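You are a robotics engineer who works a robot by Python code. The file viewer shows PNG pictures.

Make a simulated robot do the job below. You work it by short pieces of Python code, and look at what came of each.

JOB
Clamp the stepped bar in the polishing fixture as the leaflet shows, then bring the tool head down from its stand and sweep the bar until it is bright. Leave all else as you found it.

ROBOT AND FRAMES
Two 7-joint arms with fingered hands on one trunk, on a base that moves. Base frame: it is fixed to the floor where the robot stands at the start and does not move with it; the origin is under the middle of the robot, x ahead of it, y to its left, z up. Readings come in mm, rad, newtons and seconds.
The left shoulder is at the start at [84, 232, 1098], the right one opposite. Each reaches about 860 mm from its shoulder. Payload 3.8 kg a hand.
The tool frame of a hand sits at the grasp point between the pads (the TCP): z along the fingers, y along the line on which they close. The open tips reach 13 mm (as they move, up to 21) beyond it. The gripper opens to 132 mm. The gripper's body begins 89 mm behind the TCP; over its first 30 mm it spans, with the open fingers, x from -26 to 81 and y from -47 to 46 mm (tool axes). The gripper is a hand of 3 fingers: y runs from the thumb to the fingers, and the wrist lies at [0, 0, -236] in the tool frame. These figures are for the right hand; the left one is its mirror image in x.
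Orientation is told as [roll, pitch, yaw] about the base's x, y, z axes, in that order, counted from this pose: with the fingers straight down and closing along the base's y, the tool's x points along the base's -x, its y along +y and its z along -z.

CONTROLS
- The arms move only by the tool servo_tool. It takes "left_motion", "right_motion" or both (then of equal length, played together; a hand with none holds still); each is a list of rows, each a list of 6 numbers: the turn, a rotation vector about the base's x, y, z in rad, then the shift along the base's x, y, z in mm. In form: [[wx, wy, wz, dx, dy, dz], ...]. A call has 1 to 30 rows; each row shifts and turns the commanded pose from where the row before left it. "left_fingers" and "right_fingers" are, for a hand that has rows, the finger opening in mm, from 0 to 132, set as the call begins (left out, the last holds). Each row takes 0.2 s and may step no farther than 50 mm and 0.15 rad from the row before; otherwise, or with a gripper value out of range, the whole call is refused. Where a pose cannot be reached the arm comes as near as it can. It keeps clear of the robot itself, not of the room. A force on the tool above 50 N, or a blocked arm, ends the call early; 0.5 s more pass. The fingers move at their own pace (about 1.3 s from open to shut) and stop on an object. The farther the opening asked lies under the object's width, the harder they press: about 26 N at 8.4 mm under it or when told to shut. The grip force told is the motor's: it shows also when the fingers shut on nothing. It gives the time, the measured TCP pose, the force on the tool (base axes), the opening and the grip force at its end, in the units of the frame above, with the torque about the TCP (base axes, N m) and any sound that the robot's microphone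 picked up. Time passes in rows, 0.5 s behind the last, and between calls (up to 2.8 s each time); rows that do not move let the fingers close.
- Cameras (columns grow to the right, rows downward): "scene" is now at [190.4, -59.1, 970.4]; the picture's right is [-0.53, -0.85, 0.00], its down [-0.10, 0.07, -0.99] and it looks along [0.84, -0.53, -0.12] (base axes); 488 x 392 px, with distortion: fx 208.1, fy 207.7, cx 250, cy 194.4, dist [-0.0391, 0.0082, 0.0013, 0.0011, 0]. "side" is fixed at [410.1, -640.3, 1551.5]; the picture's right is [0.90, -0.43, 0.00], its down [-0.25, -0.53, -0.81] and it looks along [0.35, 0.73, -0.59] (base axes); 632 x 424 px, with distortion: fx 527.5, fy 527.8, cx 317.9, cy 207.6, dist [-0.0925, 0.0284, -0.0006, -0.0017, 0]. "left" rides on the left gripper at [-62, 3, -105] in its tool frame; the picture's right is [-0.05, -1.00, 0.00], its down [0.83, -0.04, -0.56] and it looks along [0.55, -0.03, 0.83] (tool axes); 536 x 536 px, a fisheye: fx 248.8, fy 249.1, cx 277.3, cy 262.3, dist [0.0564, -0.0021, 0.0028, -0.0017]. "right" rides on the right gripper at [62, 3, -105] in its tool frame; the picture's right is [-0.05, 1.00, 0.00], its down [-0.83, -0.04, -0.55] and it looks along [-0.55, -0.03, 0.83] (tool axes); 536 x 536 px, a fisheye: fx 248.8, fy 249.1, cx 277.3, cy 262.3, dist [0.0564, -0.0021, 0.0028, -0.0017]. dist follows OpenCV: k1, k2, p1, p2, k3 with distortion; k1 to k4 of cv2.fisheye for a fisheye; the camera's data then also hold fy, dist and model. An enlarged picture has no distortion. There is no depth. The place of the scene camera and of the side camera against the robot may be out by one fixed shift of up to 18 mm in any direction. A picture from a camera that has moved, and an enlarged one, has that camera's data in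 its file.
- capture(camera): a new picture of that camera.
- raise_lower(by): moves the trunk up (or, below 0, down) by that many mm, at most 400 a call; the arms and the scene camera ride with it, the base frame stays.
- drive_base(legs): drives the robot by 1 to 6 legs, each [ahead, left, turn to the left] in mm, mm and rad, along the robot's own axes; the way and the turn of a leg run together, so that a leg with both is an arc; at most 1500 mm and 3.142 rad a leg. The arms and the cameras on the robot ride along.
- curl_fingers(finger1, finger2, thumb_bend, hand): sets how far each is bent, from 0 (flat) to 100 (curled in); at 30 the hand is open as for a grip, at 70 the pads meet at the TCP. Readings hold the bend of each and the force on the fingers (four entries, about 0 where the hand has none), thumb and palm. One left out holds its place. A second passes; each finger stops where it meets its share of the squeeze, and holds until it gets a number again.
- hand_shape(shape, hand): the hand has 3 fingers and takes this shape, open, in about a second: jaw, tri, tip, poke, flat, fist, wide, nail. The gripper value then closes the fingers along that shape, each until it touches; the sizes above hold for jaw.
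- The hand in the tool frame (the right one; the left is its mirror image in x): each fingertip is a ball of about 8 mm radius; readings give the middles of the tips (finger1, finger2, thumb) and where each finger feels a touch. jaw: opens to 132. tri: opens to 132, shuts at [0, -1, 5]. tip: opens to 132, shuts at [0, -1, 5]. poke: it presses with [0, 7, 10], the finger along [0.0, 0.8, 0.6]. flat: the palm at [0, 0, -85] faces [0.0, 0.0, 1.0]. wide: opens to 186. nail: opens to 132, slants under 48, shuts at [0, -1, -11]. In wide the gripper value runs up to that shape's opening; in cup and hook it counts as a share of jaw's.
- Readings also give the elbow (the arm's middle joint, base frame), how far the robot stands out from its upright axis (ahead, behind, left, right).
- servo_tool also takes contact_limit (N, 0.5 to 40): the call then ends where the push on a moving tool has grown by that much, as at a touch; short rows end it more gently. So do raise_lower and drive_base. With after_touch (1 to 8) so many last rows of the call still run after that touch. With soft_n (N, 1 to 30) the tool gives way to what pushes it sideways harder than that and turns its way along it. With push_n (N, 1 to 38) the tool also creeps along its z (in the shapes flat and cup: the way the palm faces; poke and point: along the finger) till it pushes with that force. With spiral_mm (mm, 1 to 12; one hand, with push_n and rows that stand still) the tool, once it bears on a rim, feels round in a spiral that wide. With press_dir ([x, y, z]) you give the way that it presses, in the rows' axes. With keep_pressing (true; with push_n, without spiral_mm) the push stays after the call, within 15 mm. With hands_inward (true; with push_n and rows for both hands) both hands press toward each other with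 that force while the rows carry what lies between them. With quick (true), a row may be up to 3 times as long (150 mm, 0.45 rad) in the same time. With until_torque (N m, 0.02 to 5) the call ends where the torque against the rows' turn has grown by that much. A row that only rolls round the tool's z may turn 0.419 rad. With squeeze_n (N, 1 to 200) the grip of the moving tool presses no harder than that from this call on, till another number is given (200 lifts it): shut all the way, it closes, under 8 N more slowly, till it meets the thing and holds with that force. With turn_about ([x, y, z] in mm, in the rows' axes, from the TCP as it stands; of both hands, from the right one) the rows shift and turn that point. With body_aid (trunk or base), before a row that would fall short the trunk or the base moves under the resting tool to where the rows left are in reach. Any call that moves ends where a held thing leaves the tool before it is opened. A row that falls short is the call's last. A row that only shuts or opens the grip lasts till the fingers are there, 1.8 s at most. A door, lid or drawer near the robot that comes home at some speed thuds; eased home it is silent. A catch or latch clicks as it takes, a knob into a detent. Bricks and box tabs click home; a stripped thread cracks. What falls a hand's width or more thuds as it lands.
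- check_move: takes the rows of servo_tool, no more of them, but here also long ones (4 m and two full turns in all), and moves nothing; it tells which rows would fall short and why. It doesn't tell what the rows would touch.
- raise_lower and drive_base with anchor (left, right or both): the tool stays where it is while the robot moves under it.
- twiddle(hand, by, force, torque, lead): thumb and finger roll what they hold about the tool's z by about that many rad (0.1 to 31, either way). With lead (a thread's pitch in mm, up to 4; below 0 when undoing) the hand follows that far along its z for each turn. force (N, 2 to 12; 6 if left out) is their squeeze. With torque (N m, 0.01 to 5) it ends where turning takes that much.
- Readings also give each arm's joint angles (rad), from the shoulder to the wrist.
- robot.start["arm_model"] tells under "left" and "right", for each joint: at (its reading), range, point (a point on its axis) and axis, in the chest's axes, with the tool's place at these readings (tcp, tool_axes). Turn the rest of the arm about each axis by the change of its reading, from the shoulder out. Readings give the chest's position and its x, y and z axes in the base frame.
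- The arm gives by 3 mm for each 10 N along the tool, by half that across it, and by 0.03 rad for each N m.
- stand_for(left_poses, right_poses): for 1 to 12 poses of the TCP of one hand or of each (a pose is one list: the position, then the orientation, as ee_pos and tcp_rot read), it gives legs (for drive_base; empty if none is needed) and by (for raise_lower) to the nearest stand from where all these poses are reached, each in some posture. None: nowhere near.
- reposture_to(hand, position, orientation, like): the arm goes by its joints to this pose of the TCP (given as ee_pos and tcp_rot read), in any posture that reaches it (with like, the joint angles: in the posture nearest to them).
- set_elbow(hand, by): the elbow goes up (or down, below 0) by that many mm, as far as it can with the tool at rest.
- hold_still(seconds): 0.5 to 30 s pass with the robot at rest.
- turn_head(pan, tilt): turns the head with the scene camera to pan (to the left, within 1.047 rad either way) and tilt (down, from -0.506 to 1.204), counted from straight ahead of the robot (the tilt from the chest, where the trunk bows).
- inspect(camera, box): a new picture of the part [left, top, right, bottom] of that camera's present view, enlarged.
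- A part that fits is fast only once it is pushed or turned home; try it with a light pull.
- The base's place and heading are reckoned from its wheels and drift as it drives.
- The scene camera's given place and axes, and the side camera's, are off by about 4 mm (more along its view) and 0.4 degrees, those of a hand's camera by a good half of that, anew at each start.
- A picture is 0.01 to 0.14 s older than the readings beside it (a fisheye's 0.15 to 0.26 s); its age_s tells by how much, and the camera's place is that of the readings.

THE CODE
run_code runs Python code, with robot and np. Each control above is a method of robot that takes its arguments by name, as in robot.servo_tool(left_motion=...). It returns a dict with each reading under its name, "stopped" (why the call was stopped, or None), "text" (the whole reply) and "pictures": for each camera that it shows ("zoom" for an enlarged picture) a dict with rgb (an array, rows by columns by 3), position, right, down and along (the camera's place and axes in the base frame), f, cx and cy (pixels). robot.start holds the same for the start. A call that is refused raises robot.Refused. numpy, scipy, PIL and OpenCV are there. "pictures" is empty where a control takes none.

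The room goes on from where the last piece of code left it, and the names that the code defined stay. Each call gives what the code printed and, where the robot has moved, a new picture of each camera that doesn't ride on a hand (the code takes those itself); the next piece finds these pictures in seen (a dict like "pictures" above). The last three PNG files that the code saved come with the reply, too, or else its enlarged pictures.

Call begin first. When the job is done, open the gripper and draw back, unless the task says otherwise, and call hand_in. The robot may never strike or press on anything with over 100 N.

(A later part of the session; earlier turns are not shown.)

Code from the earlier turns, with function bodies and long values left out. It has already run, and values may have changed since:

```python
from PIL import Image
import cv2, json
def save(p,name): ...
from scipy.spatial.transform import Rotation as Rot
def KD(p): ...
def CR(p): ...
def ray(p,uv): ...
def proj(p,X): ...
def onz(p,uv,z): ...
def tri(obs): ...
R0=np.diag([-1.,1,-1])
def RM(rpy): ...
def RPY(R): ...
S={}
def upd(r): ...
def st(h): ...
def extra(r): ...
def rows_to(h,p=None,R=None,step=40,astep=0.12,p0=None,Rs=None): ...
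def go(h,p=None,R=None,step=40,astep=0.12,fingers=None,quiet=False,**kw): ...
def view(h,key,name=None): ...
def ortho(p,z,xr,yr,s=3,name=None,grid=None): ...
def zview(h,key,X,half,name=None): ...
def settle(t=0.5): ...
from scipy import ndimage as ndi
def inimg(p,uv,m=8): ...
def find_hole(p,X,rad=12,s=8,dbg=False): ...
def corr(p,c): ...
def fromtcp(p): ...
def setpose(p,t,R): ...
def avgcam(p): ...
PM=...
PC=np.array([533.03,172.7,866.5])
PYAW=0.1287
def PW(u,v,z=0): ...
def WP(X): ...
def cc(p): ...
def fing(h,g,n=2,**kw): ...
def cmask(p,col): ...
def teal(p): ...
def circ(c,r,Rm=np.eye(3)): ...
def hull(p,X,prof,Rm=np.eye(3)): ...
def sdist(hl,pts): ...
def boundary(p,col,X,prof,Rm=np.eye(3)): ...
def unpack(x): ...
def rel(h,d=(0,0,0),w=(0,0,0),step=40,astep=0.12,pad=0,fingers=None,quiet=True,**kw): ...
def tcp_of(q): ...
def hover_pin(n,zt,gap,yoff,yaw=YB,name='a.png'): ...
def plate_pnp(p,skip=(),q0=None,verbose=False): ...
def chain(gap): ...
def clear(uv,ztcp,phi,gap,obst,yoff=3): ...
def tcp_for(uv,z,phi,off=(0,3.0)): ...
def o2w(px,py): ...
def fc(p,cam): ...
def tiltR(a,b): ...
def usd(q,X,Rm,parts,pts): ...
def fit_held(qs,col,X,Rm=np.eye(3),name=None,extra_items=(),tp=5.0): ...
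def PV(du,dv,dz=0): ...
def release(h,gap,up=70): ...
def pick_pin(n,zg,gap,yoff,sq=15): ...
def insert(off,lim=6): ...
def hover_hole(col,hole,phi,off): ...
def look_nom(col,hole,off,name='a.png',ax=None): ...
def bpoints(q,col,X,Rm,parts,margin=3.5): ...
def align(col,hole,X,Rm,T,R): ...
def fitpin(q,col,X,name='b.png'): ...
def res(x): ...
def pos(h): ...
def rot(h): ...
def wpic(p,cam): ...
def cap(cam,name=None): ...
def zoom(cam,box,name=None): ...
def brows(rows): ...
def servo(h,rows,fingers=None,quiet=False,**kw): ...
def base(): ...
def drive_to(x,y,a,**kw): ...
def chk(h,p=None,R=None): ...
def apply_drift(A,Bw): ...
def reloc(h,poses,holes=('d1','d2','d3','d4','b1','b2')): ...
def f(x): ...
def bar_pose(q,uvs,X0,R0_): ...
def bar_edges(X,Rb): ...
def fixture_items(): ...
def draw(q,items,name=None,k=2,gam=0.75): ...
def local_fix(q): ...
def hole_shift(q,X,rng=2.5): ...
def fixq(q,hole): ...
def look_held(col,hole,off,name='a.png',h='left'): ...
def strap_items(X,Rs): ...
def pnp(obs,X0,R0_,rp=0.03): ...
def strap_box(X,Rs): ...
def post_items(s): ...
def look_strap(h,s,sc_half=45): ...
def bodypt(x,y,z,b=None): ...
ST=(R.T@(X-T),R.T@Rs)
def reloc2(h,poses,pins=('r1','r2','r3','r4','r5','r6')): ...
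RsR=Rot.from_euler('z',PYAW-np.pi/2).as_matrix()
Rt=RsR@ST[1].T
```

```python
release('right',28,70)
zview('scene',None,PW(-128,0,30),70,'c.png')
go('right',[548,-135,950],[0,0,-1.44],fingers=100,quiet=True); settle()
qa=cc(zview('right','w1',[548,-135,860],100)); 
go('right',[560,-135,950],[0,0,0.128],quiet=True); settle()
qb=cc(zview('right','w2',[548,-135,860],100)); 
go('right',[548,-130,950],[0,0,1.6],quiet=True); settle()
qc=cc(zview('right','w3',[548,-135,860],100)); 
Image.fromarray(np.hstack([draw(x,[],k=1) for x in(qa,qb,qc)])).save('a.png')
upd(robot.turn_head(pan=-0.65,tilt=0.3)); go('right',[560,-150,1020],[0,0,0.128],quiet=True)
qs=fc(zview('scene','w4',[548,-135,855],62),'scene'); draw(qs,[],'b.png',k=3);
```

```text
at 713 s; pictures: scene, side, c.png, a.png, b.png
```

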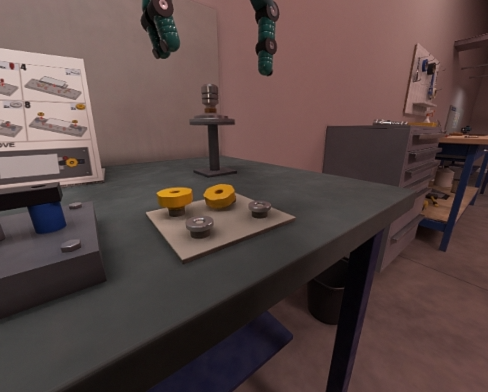

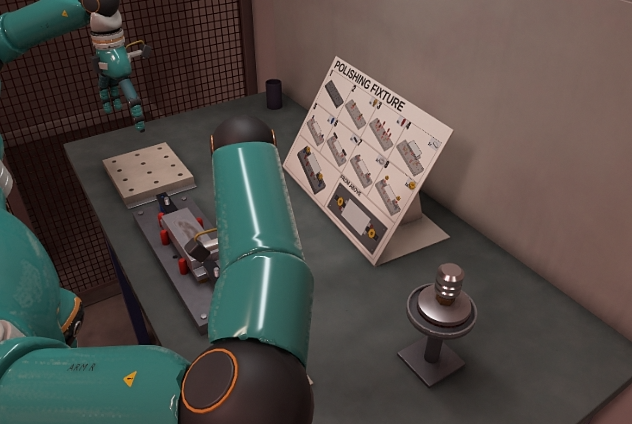

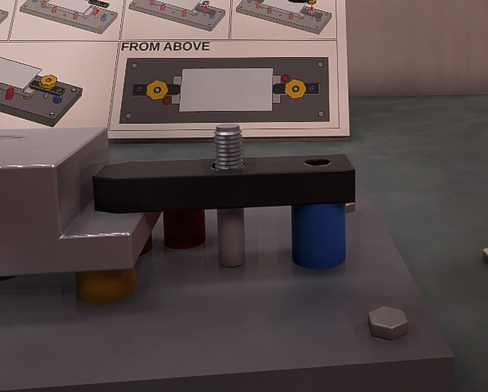

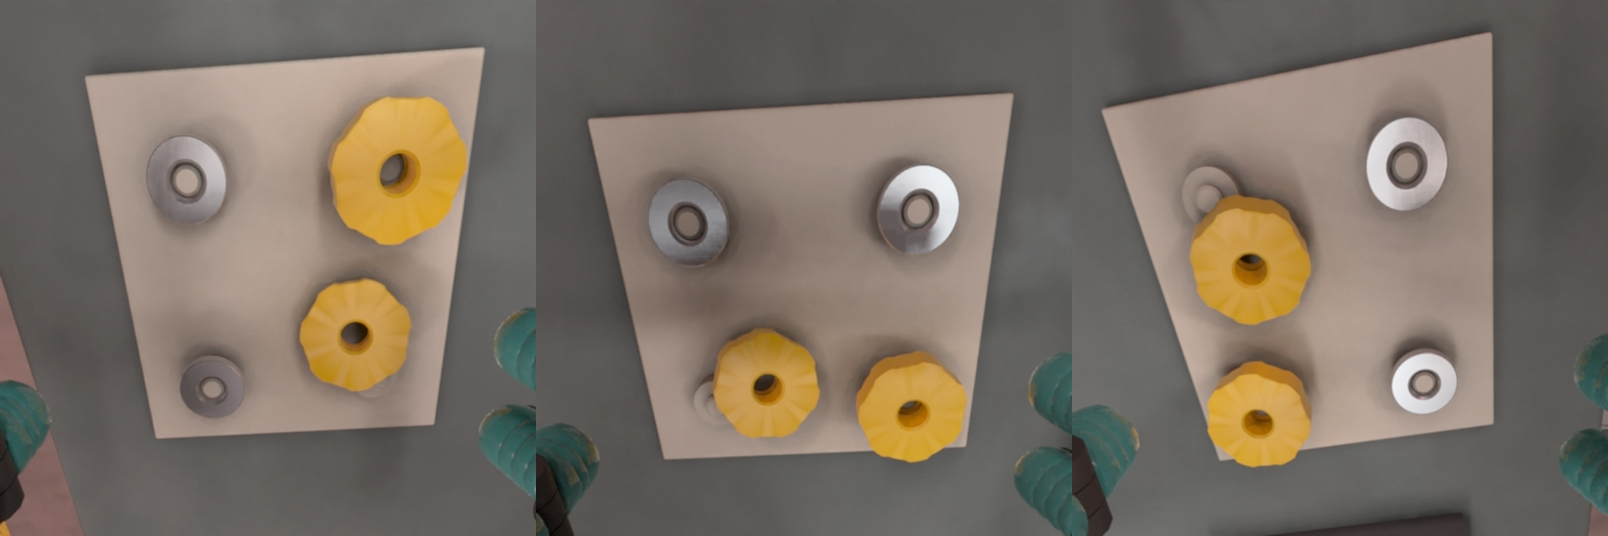

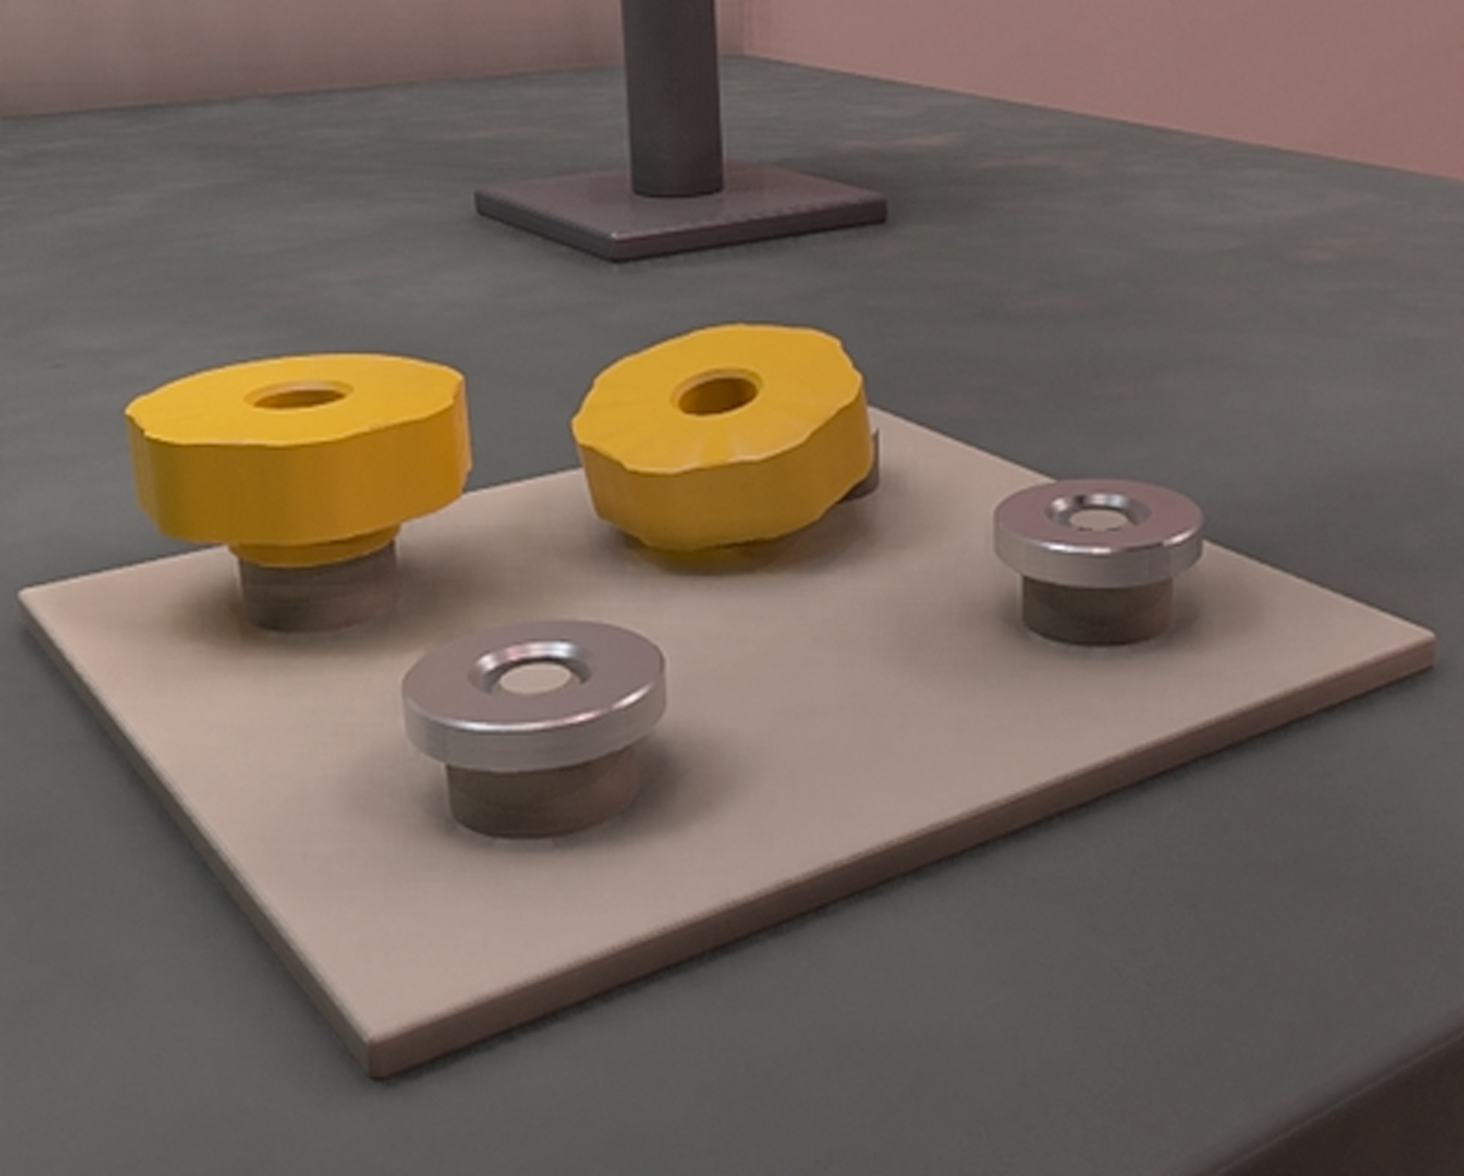

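```python
OB={}
for n,a,b,c,d in[('W1',(186,180),(382,210),(352,383),(533,668)),('W2',(212,388),(152,223),(335,165),(1098,512)),('K1',(400,172),(376,414),(187,423),(300,395)),('K2',(356,336),(231,388),(178,269),(717,391))]:
    X,e=tri([(qa,a),(qb,b),(qc,c)]); OB[n]=X; print(n,X,e,proj(qs,X)*3+1,d)
print('mat',tri([(qa,(86,75)),(qb,(477,94)),(qc,(421,423))]),tri([(qa,(484,48)),(qb,(430,446)),(qc,(148,460))]),tri([(qa,(156,438)),(qb,(52,119)),(qc,(419,33))]))
def ringit(X,prof,Rm=np.eye(3),col=(0,255,0)): return [(circ(X+Rm@[0,0,z],r,Rm),col) for r,z in prof]
it=sum([ringit(OB[n],[(14,0),(14,-5),(6.5,0),(10,-15)]) for n in('W1','W2')],[])+ringit(OB['K1'],[(22,0),(22,-14),(6.5,0),(11,-20),(10,-30)])
Image.fromarray(np.hstack([draw(x,it,k=1) for x in(qa,qb,qc)])).save('a.png')
sh=np.mean([(np.array(d)-1)/3-proj(qs,OB[n]) for n,d in(('W1',(533,668)),('W2',(1098,512)),('K1',(300,395)))],0); qs2=dict(qs); qs2['cx']+=sh[0]; qs2['cy']+=sh[1]
draw(qs2,it,'b.png',k=3);
```

```text
W1 [ 517.527 -101.714  859.441] [0.413 0.752 0.401] [504.514 693.328] (533, 668)
W2 [ 527.076 -176.075  860.11 ] [0.483 0.751 0.5  ] [1081.535  523.762] (1098, 512)
K1 [582.342 -93.322 873.911] [0.783 0.877 0.906] [269.466 405.442] (300, 395)
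K2 [ 579.442 -147.748  866.881] [0.419 0.604 0.478] [697.902 399.974] (717, 391)
mat (array([484.468, -75.782, 845.493]), array([0.435, 0.773, 0.602])) (array([607.598, -60.354, 846.808]), array([0.407, 0.331, 0.482])) (array([ 501.712, -208.782,  848.195]), array([0.38 , 0.563, 0.216]))
at 713 s; pictures: a.png, b.png
```

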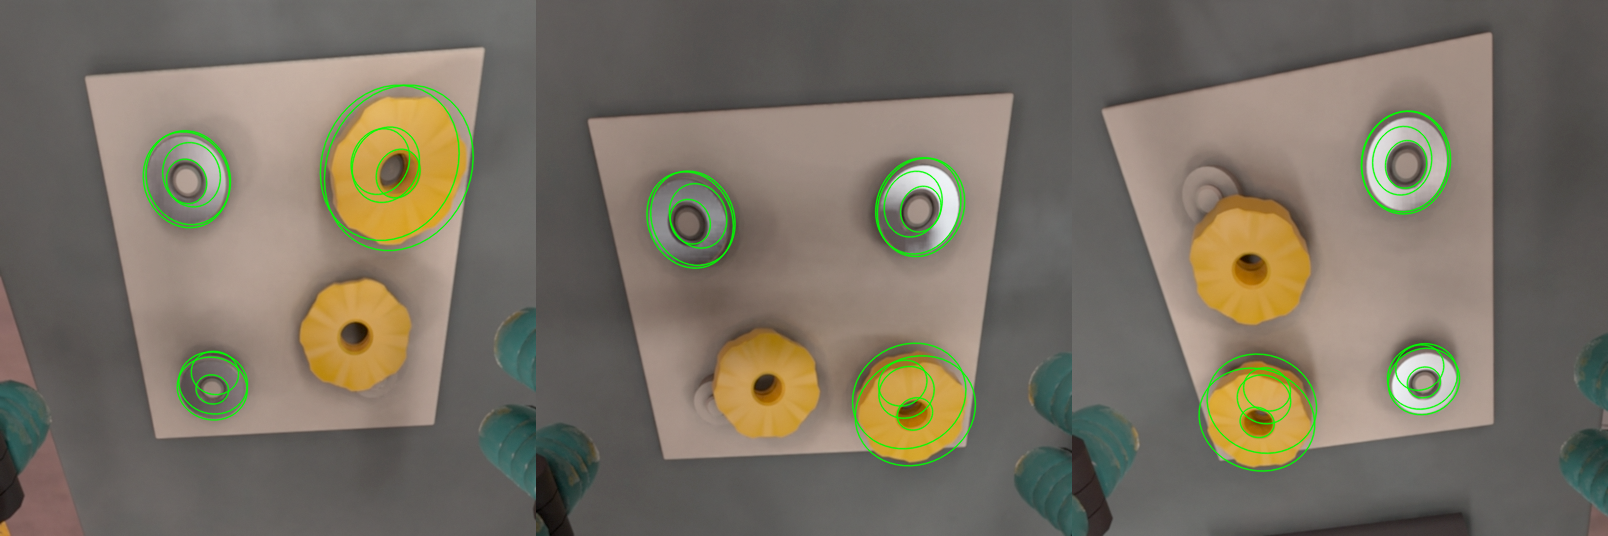

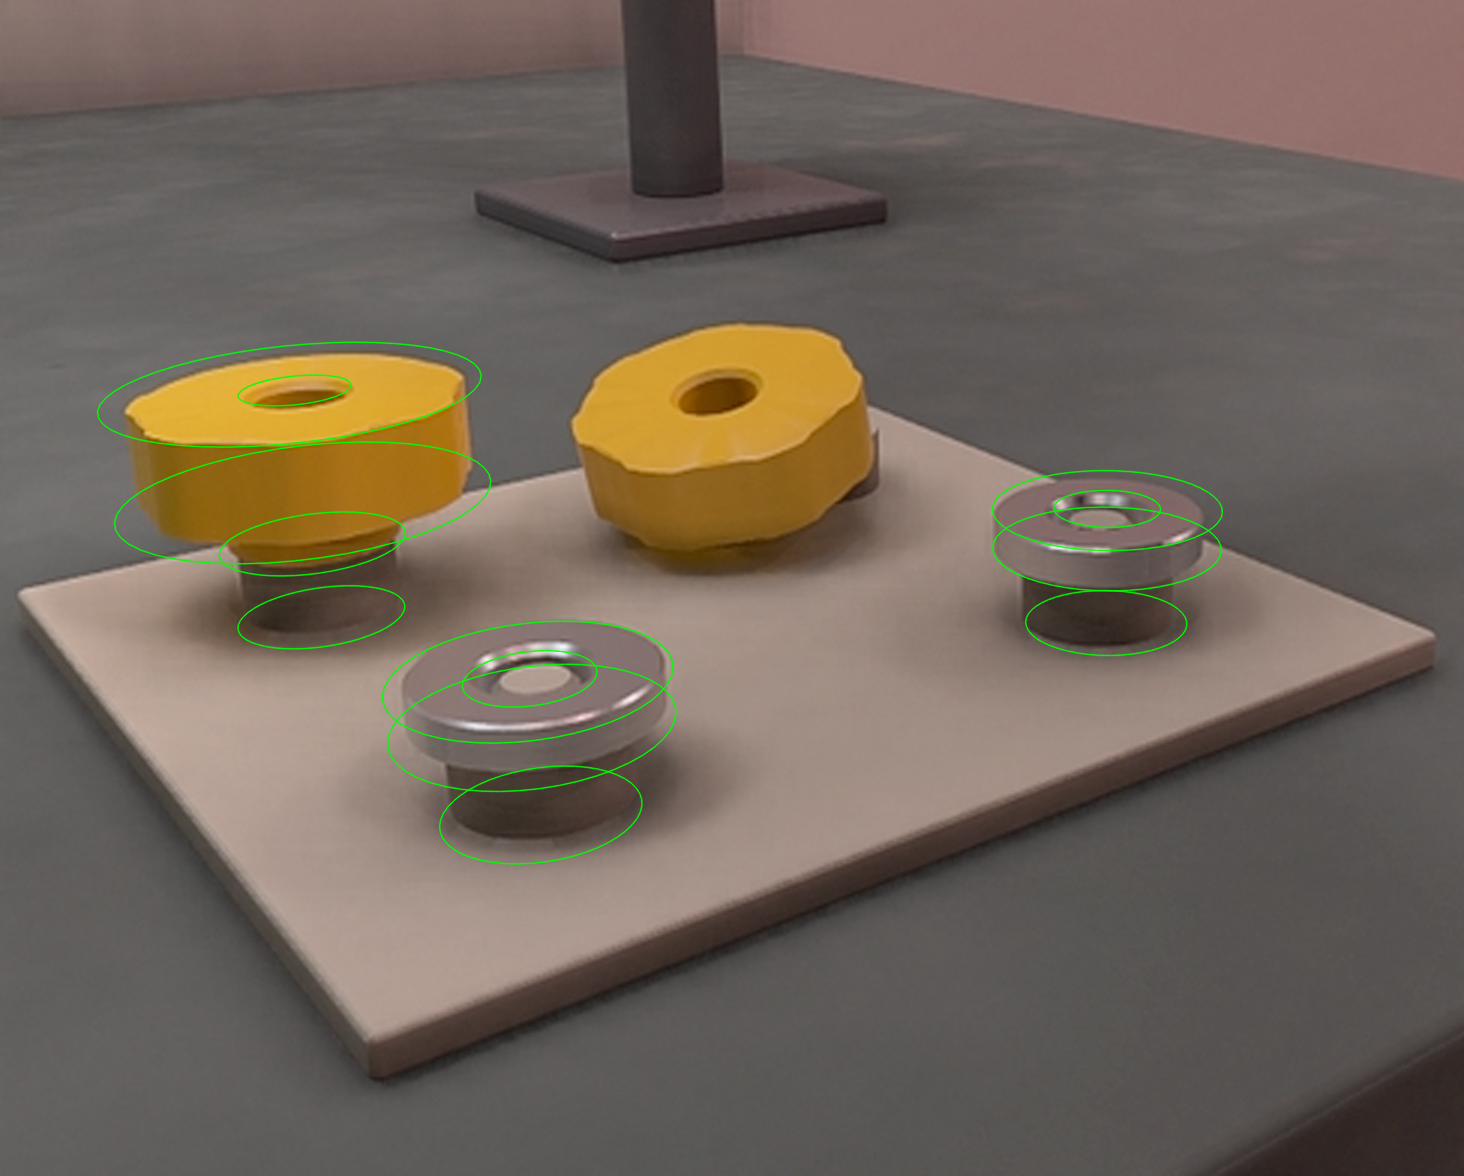

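```python
WPROF=[(12.5,0),(12.5,-4.8),(6.5,0)]
def ring_fit(q,X,r,Rm=np.eye(3),rng=2.5,sgn=0):
    "shift a circle in its plane to the strongest edge"
    g=cv2.GaussianBlur(np.asarray(q['rgb']).astype(np.float32),(0,0),1.0)
    bad=ndi.binary_dilation(ndi.binary_opening(teal(q),iterations=2),iterations=4).astype(np.float32)
    def score(d):
        c=X+Rm@[d[0],d[1],0]; o=proj(q,circ(c,r+0.35,Rm)); i=proj(q,circ(c,r-0.35,Rm))
        sm=lambda a,P: ndi.map_coordinates(a,[P[:,1],P[:,0]],order=1,mode='nearest')
        df=np.sqrt(sum((sm(g[...,k],o)-sm(g[...,k],i))**2 for k in range(3))); return (np.minimum(df,25)*(sm(bad,o)<0.5)).mean()
    best=max(((score((a,b)),a,b) for a in np.arange(-rng,rng+.01,0.25) for b in np.arange(-rng,rng+.01,0.25)))
    return X+Rm@[best[1],best[2],0],best[0]
def straddle(h,X,yaw,gap,yoff,zhover,r=None,prof=WPROF):
    Rg=RM([0,0,yaw]); ty=Rg[:,1]; tgt=X-ty*yoff
    assert chk(h,[tgt[0],tgt[1],960],Rg)
    go(h,[tgt[0],tgt[1],960],Rg,fingers=gap,quiet=True); go(h,[tgt[0],tgt[1],zhover],Rg,step=12,quiet=True); settle()
    q=cc(zview(h,'h',X,80)); T,R=tcp_of(q); Y,sc=ring_fit(q,X,r or prof[0][0]); print('tcp',T,'obj',Y,Y-X,sc)
    draw(q,ringit(Y,prof),'a.png'); d=Y-ty*yoff-T; d[2]=0; rel(h,d); return Y
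Y=straddle('right',np.r_[OB['W2'][:2],859],0.3,36,1.5,878)
r=servo('right',[[0,0,0,0,0,-2]]*13,contact_limit=3); settle()
q=cc(zview('right','h',Y,80)); T,R=tcp_of(q); Y2,sc=ring_fit(q,Y,12.5); print(T,Y2,R.T@(Y2-T)); draw(q,ringit(Y2,WPROF),'b.png')
zview('scene',None,Y,35,'c.png');
```

```text
every row is in reach
tcp [ 527.177 -179.99   878.182] obj [ 528.076 -175.575  859.   ] [1.  0.5 0. ] 14.205734
right t 719.4 p [ 528.933 -176.706  860.6  ] rpy [-0.004, 0.004, 0.315] F [0.2, 0.5, 2.0] T [0.06, 0.02, -0.03] gap 35.7 gf 0.0 stop stopped in row 12 (right hand): the force on the tool changed by as much as was asked; the commanded pose now lies on the row's line, as far along as the tool got
[ 529.047 -176.649  859.75 ] [ 526.076 -175.825  859.   ] [2.595 1.663 0.753]
at 720 s; pictures: scene, side, a.png, b.png, c.png
```

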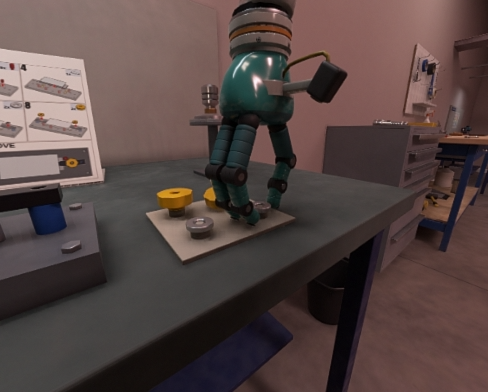

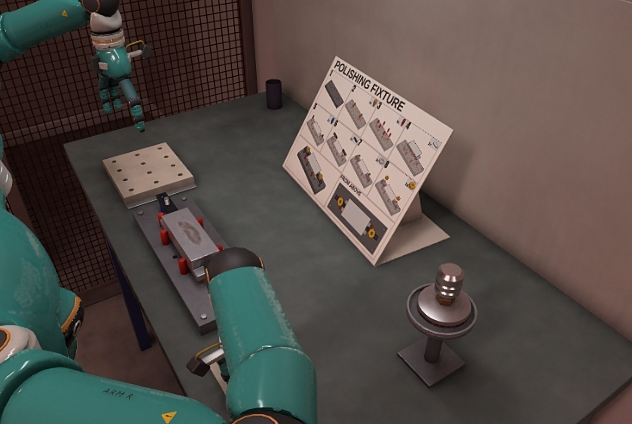

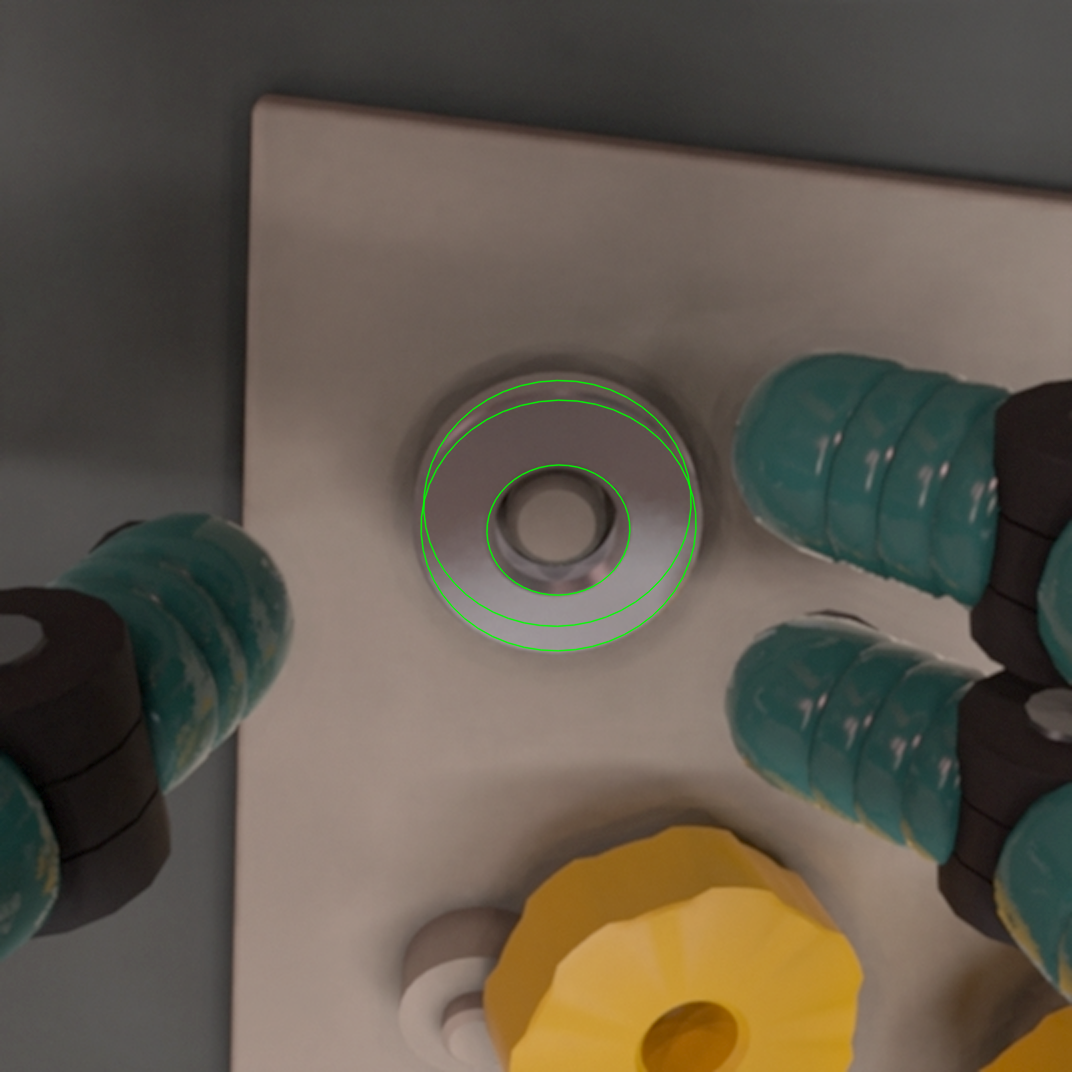

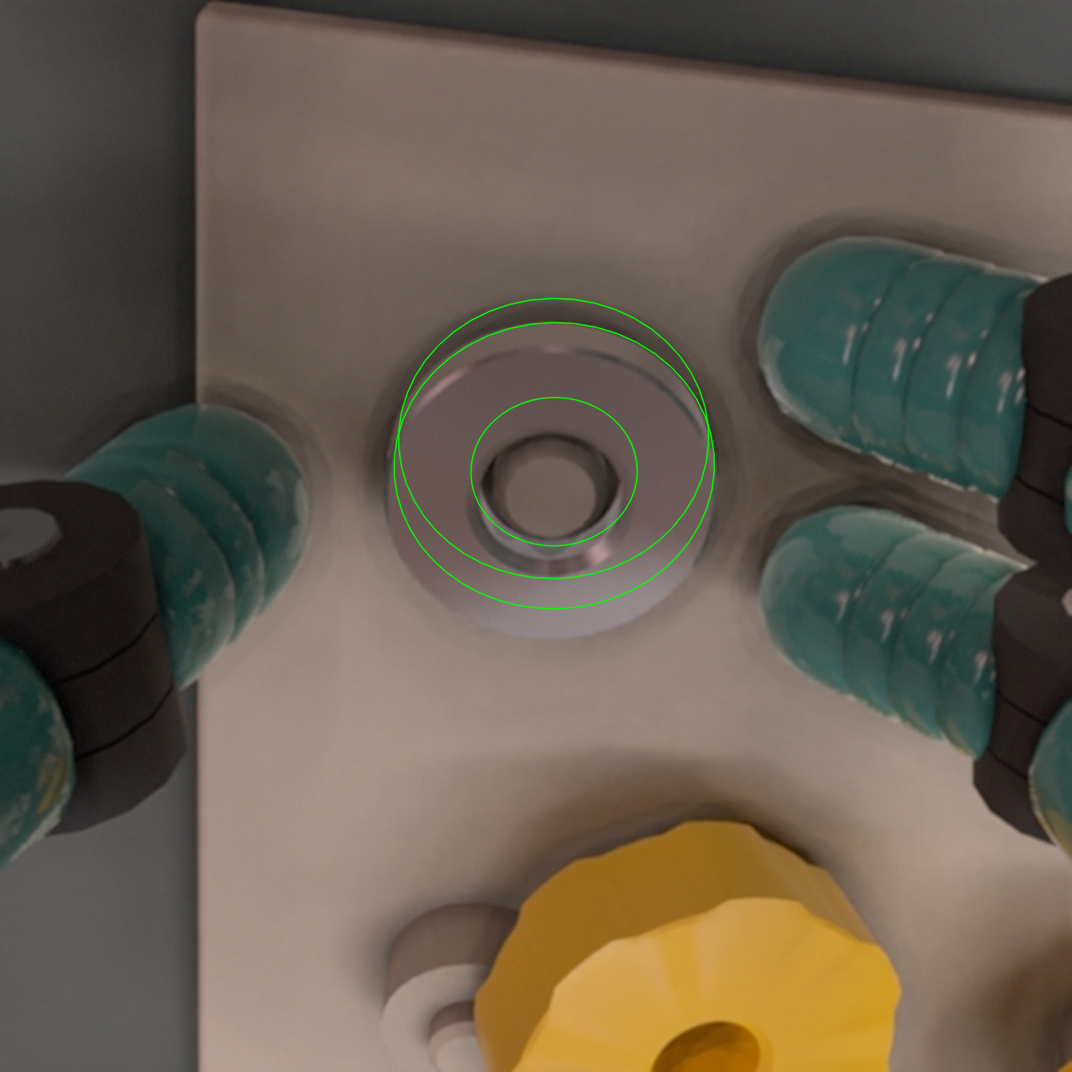

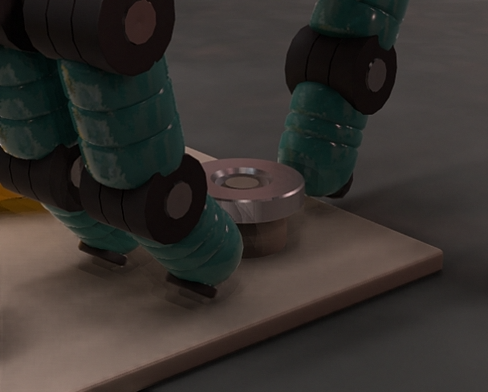

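```python
WPROF=[(13,0),(13,-5),(6.5,0)]
rel('right',[0,0,1.3]); fing('right',0,1,squeeze_n=10); settle(); print(S['right_fingertips'],S['right_finger forces'])
servo('right',[[0,0,0,0,0,2]]*6+[[0,0,0,0,0,8]]*4+[[0]*6]*2); print(S['right_fingertips'],S['right_finger forces'])
q=cc(zview('right','h',pos('right'),70)); T,R=tcp_of(q); draw(q,ringit(T+R@[0,1.3,2],WPROF),'a.png')
zview('scene',None,pos('right')-[0,0,4],30,'c.png');
```

```text
right t 721.8 p [ 529.021 -177.408  860.7  ] rpy [-0.006, 0.004, 0.314] F [0.0, 0.1, 0.6] T [-0.02, 0.0, 0.01] gap 14.9 gf 6.9 stop None
[[12.1, 17.8, 5.5], [-12.3, 11.7, 4.9], [0.6, -17.6, 4.7]] [5.3, 3.1, 0.0, 0.0, 7.3, 0.1]
right t 724.8 p [ 530.057 -175.326  905.   ] rpy [-0.006, 0.004, 0.314] F [0.0, -0.3, -0.2] T [0.02, 0.0, -0.01] gap 15.0 gf 6.9 stop None
[[12.1, 17.8, 5.5], [-12.3, 11.7, 4.9], [0.6, -17.6, 4.7]] [5.3, 3.0, 0.1, 0.0, 7.3, 0.0]
at 725 s; pictures: scene, side, a.png, c.png
```

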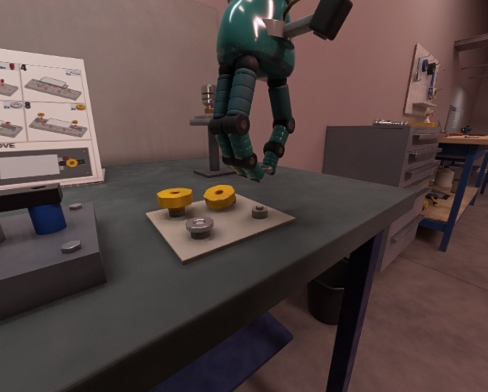

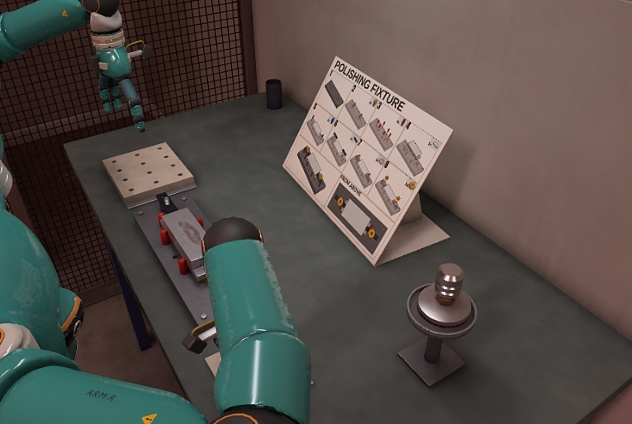

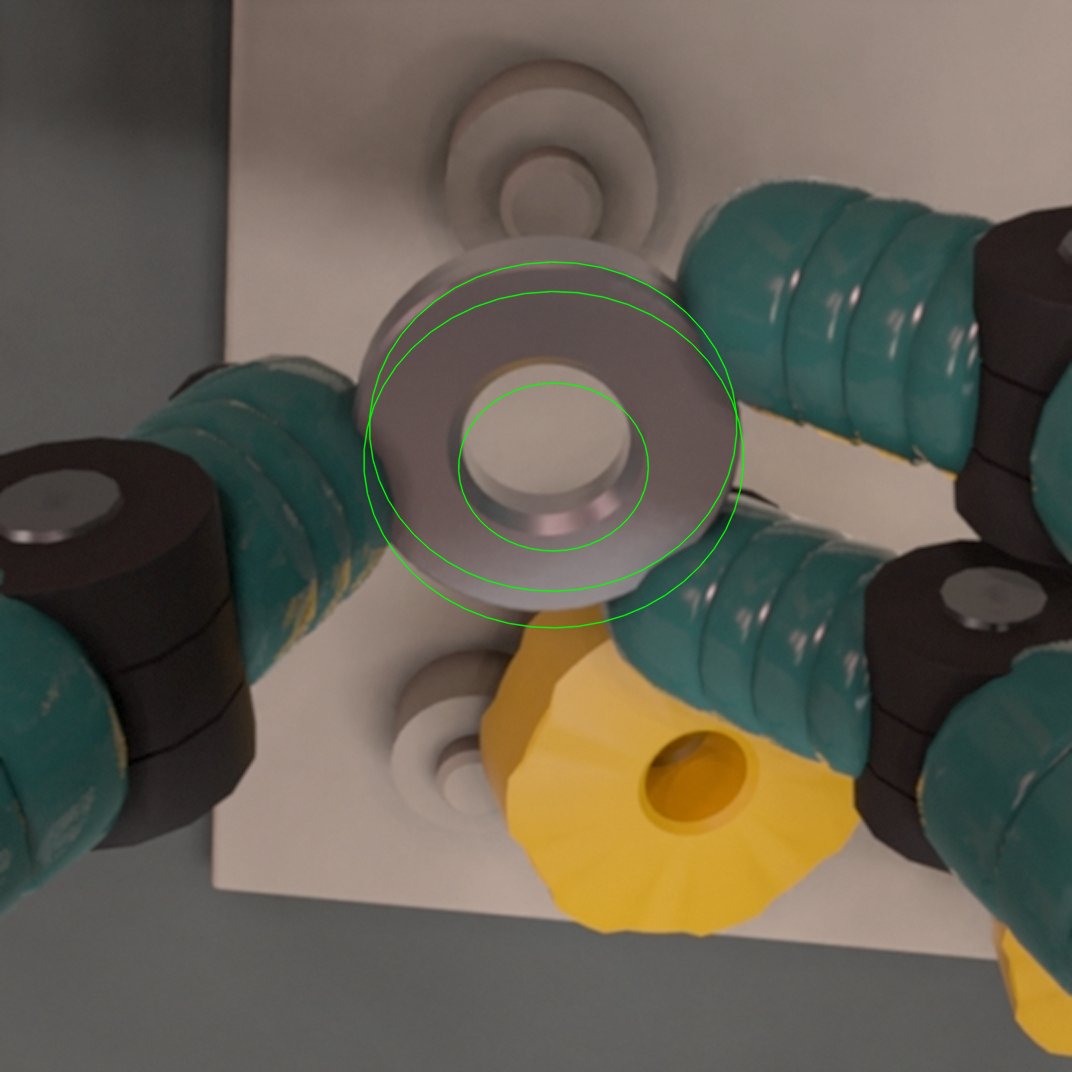

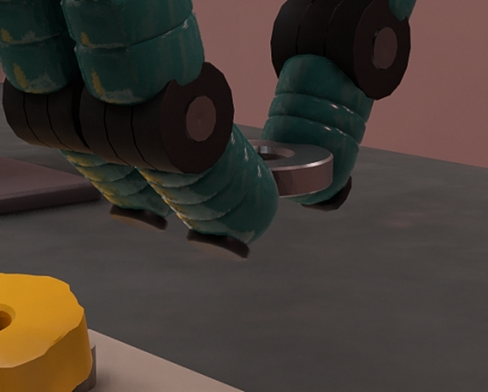

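```python
WT=np.array([1.7,1.0,1.7])
def over_stud(h,s,yaw,offT,ztop):
    Rg=RM([0,0,yaw]); assert chk(h,PW(s*128,0,115)-Rg@offT,Rg)
    go(h,PW(s*128,0,115)-Rg@offT,Rg,step=30,quiet=True); r=go(h,PW(s*128,0,ztop)-Rg@offT,Rg,step=8,contact_limit=3,quiet=True)
def look_ring(h,s,offT,prof,sc_half,side=False):
    settle(); q=cc(zview(h,'h',pos(h)+[0,0,-8],80)); T,R=tcp_of(q); X=T+R@offT; print('centre',WP(X))
    it=ringit(X,prof,R@R0)+[(circ(PW(s*128,0,51),4.3),(0,255,255)),(circ(PW(s*160,0,34.3),3.1),(0,255,255)),(circ(PW(s*108.5,-s*21.5,30),5.2),(0,255,255))]
    draw(q,it,'a.png',gam=0.6); draw(fc(zview('scene','sc',X-[0,0,10],sc_half),'scene'),it,'b.png',gam=0.6)
    if side: draw(fc(zview('side','sd',X-[0,0,10],26),'side'),it,'c.png',gam=0.6)
    return X
rel('right',[0,0,70]); upd(robot.turn_head(pan=-0.0,tilt=0.15))
over_stud('right',-1,1.70,WT,51+5+4)
X=look_ring('right',-1,WT,WPROF,42)
```

```text
every row is in reach
centre [-128.159    1.316   60.156]
at 733 s; pictures: scene, side, a.png, b.png
```

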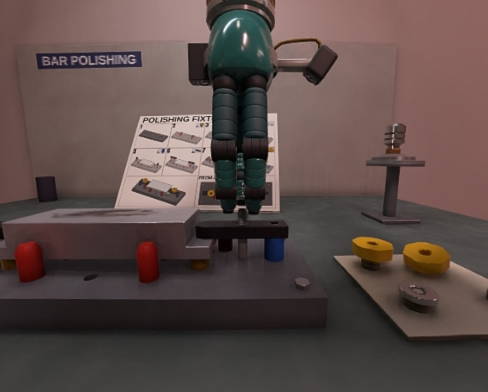

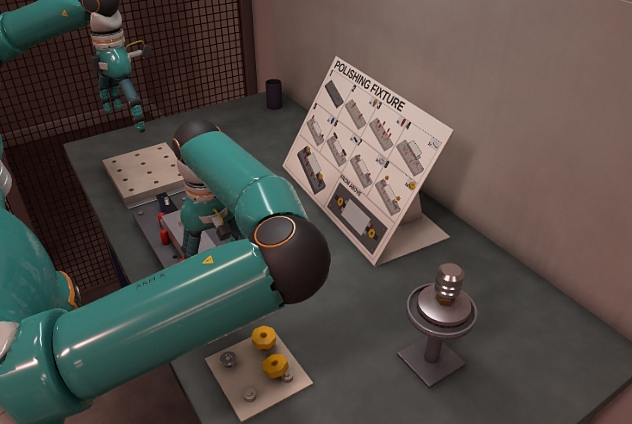

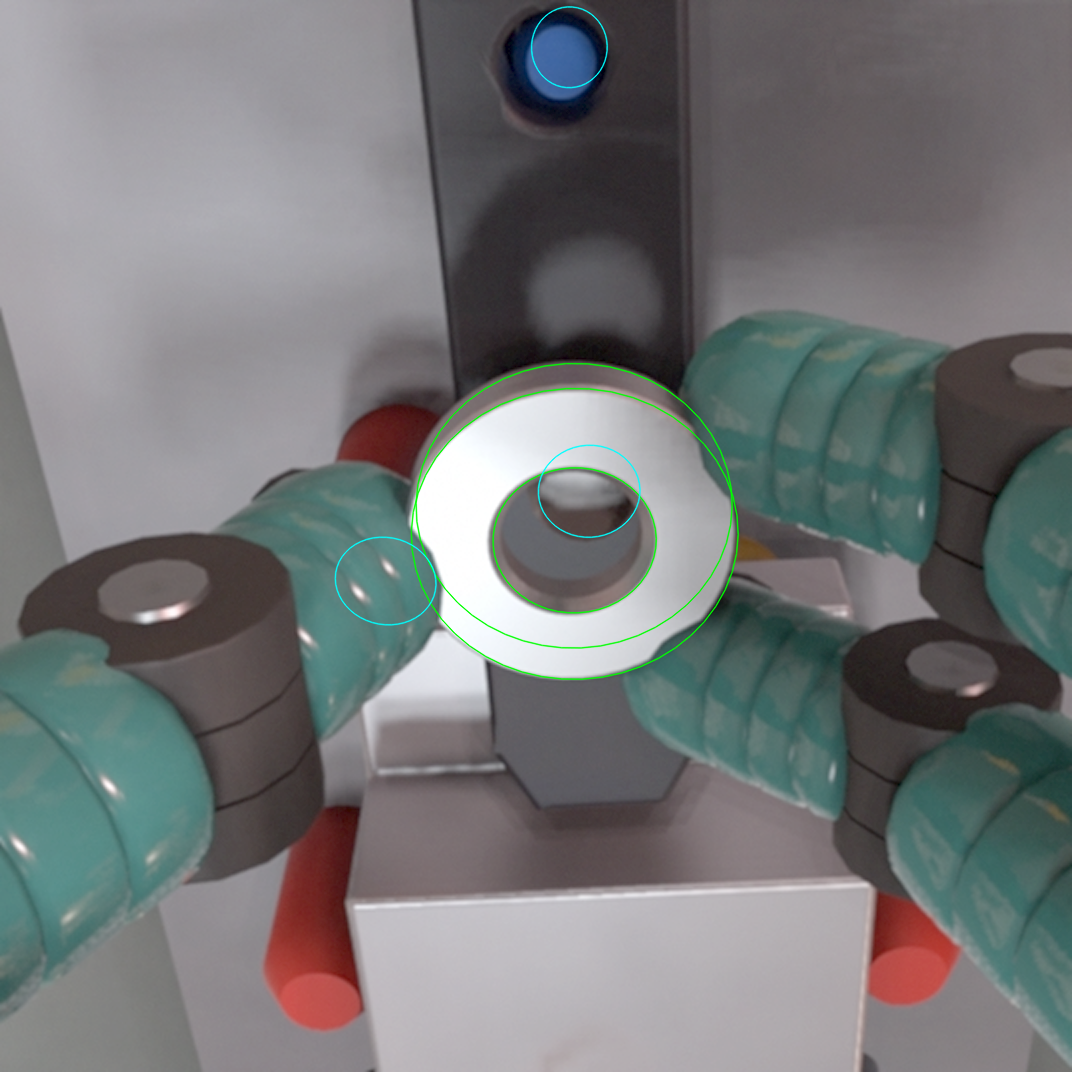

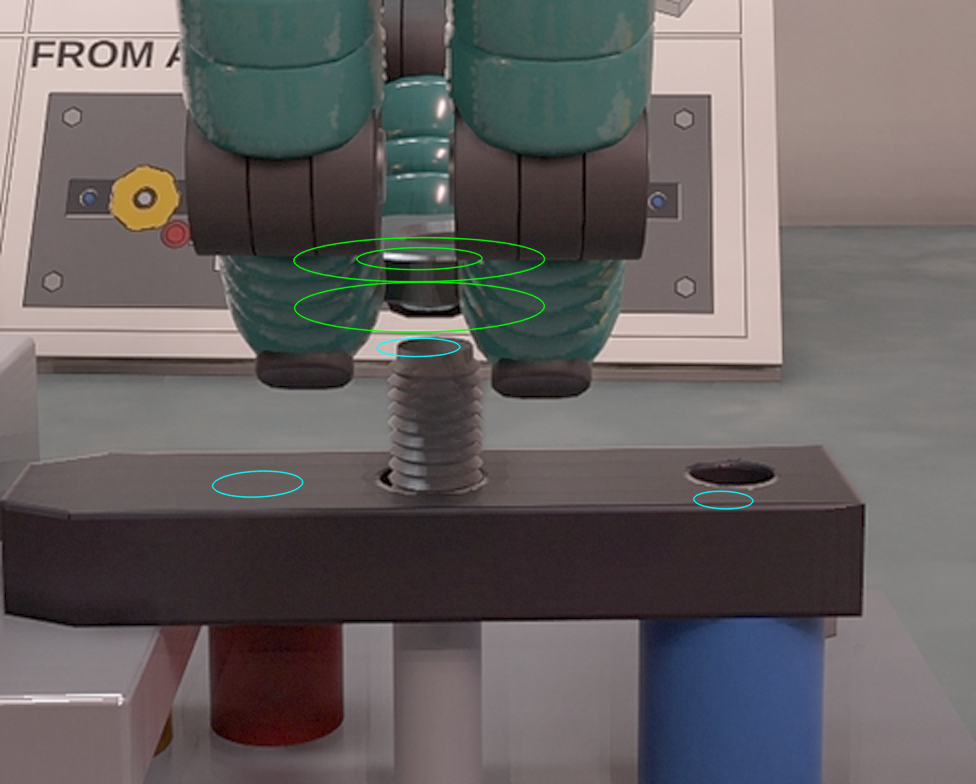

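```python
WT=np.array([3.1,0.8,-0.8])
rel('right',PV(1.3,-1.1,-3),step=3)
r=servo('right',[[0,0,0,0,0,-1.2]]*16,contact_limit=2.5); print(S['right_finger forces'])
X=look_ring('right',-1,WT,WPROF,42)
```

```text
right t 735.7 p [549.903  47.365 919.8  ] rpy [0.0, -0.004, 1.716] F [-0.4, 0.9, 0.3] T [-0.02, 0.0, 0.01] gap 14.5 gf 8.7 stop stopped in row 7 (right hand): the force on the tool changed by as much as was asked; the commanded pose now lies on the row's line, as far along as the tool got
[6.4, 3.8, 0.0, 0.0, 8.6, 0.0]
centre [-129.852    0.405   54.08 ]
at 736 s; pictures: scene, side, a.png, b.png
```

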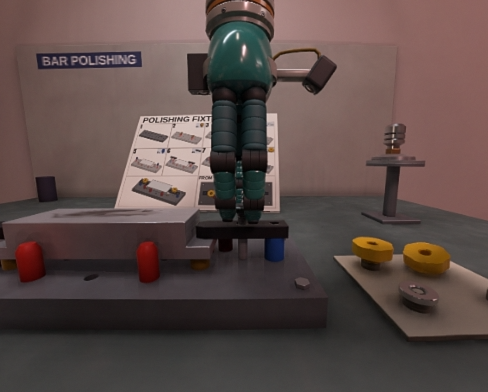

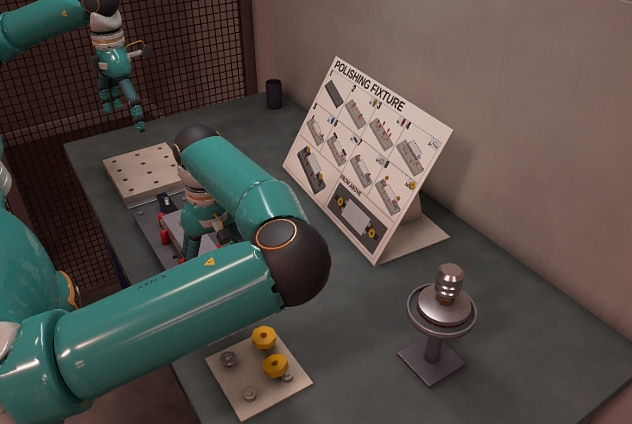

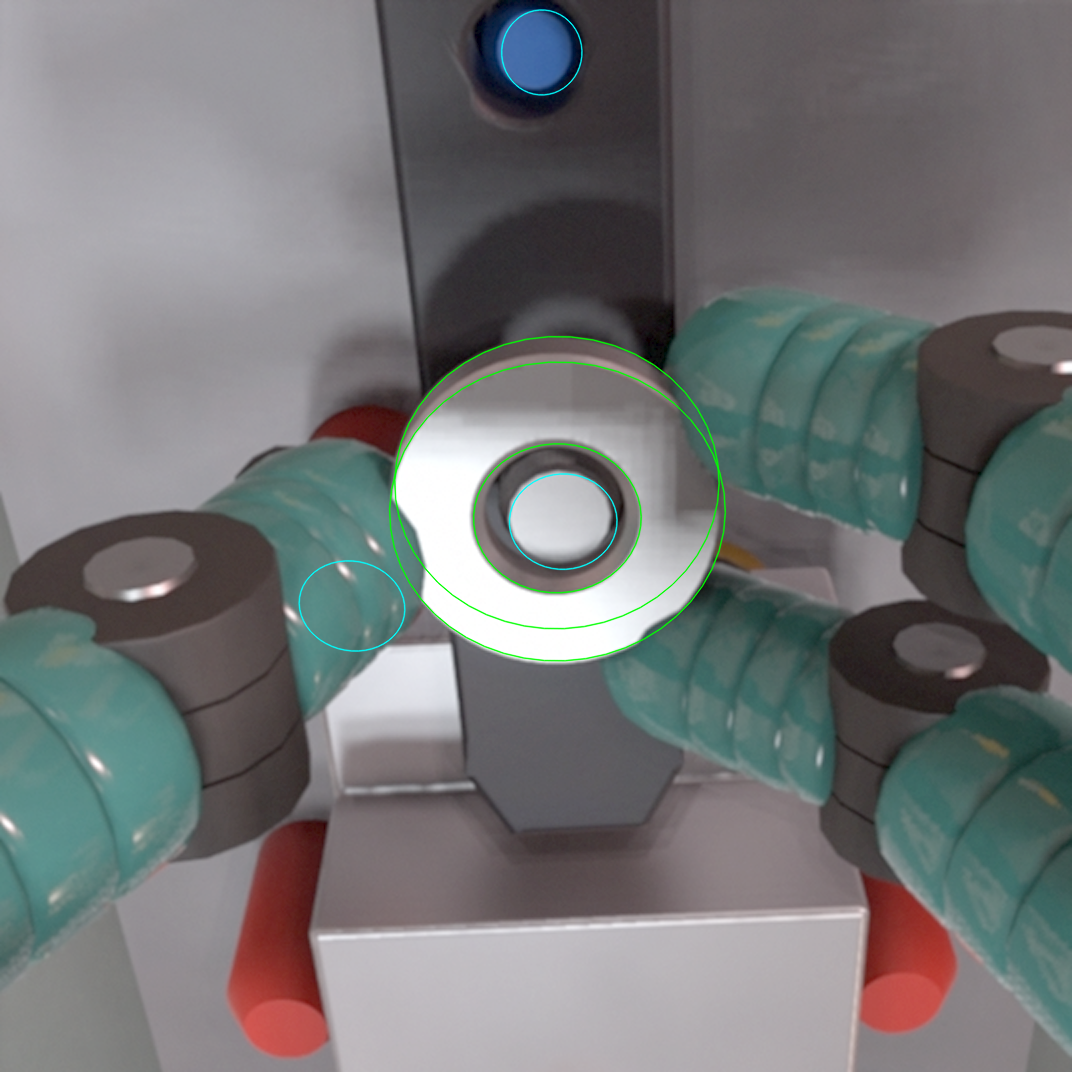

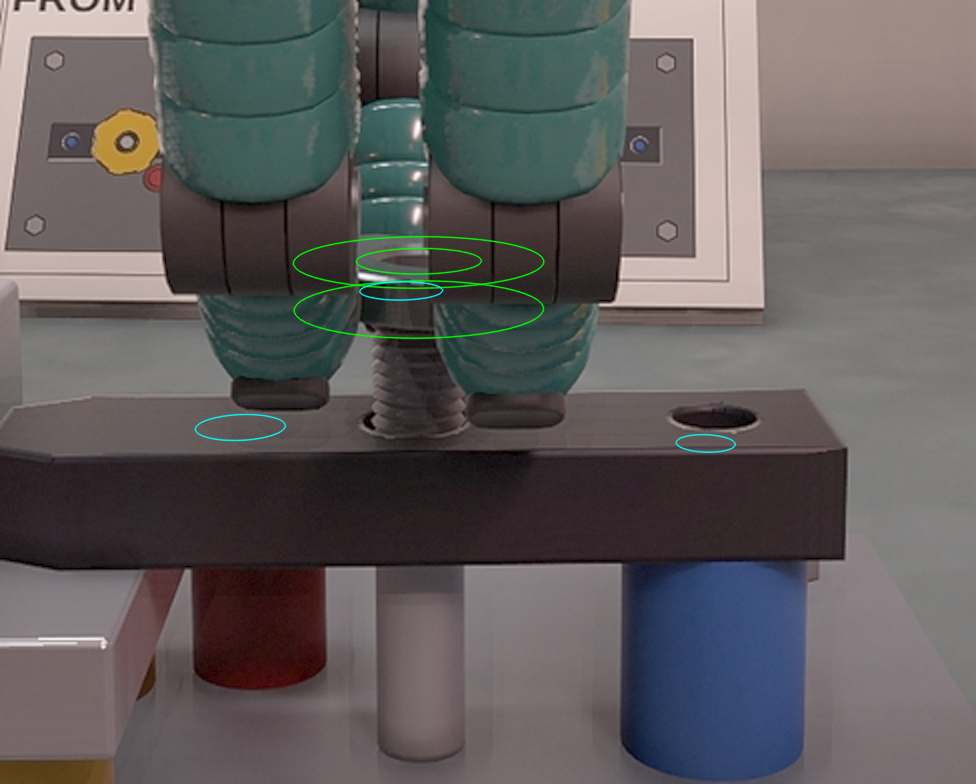

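```python
rel('right',PV(1.3,-0.3,0.3))
r=servo('right',[[0,0,0,0,0,-1.0]]*10,contact_limit=2.5); print(S['right_finger forces'])
X=look_ring('right',-1,WT,WPROF,42)
```

```text
right t 738.7 p [550.115  48.061 914.2  ] rpy [0.0, -0.007, 1.716] F [0.7, -1.1, -0.3] T [0.0, -0.01, 0.02] gap 14.7 gf 7.8 stop stopped in row 7 (right hand): the force on the tool changed by as much as was asked; the commanded pose now lies on the row's line, as far along as the tool got
[6.3, 3.9, 0.0, 0.1, 8.3, 0.0]
centre [-128.518    0.197   49.421]
at 739 s; pictures: scene, side, a.png, b.png
```

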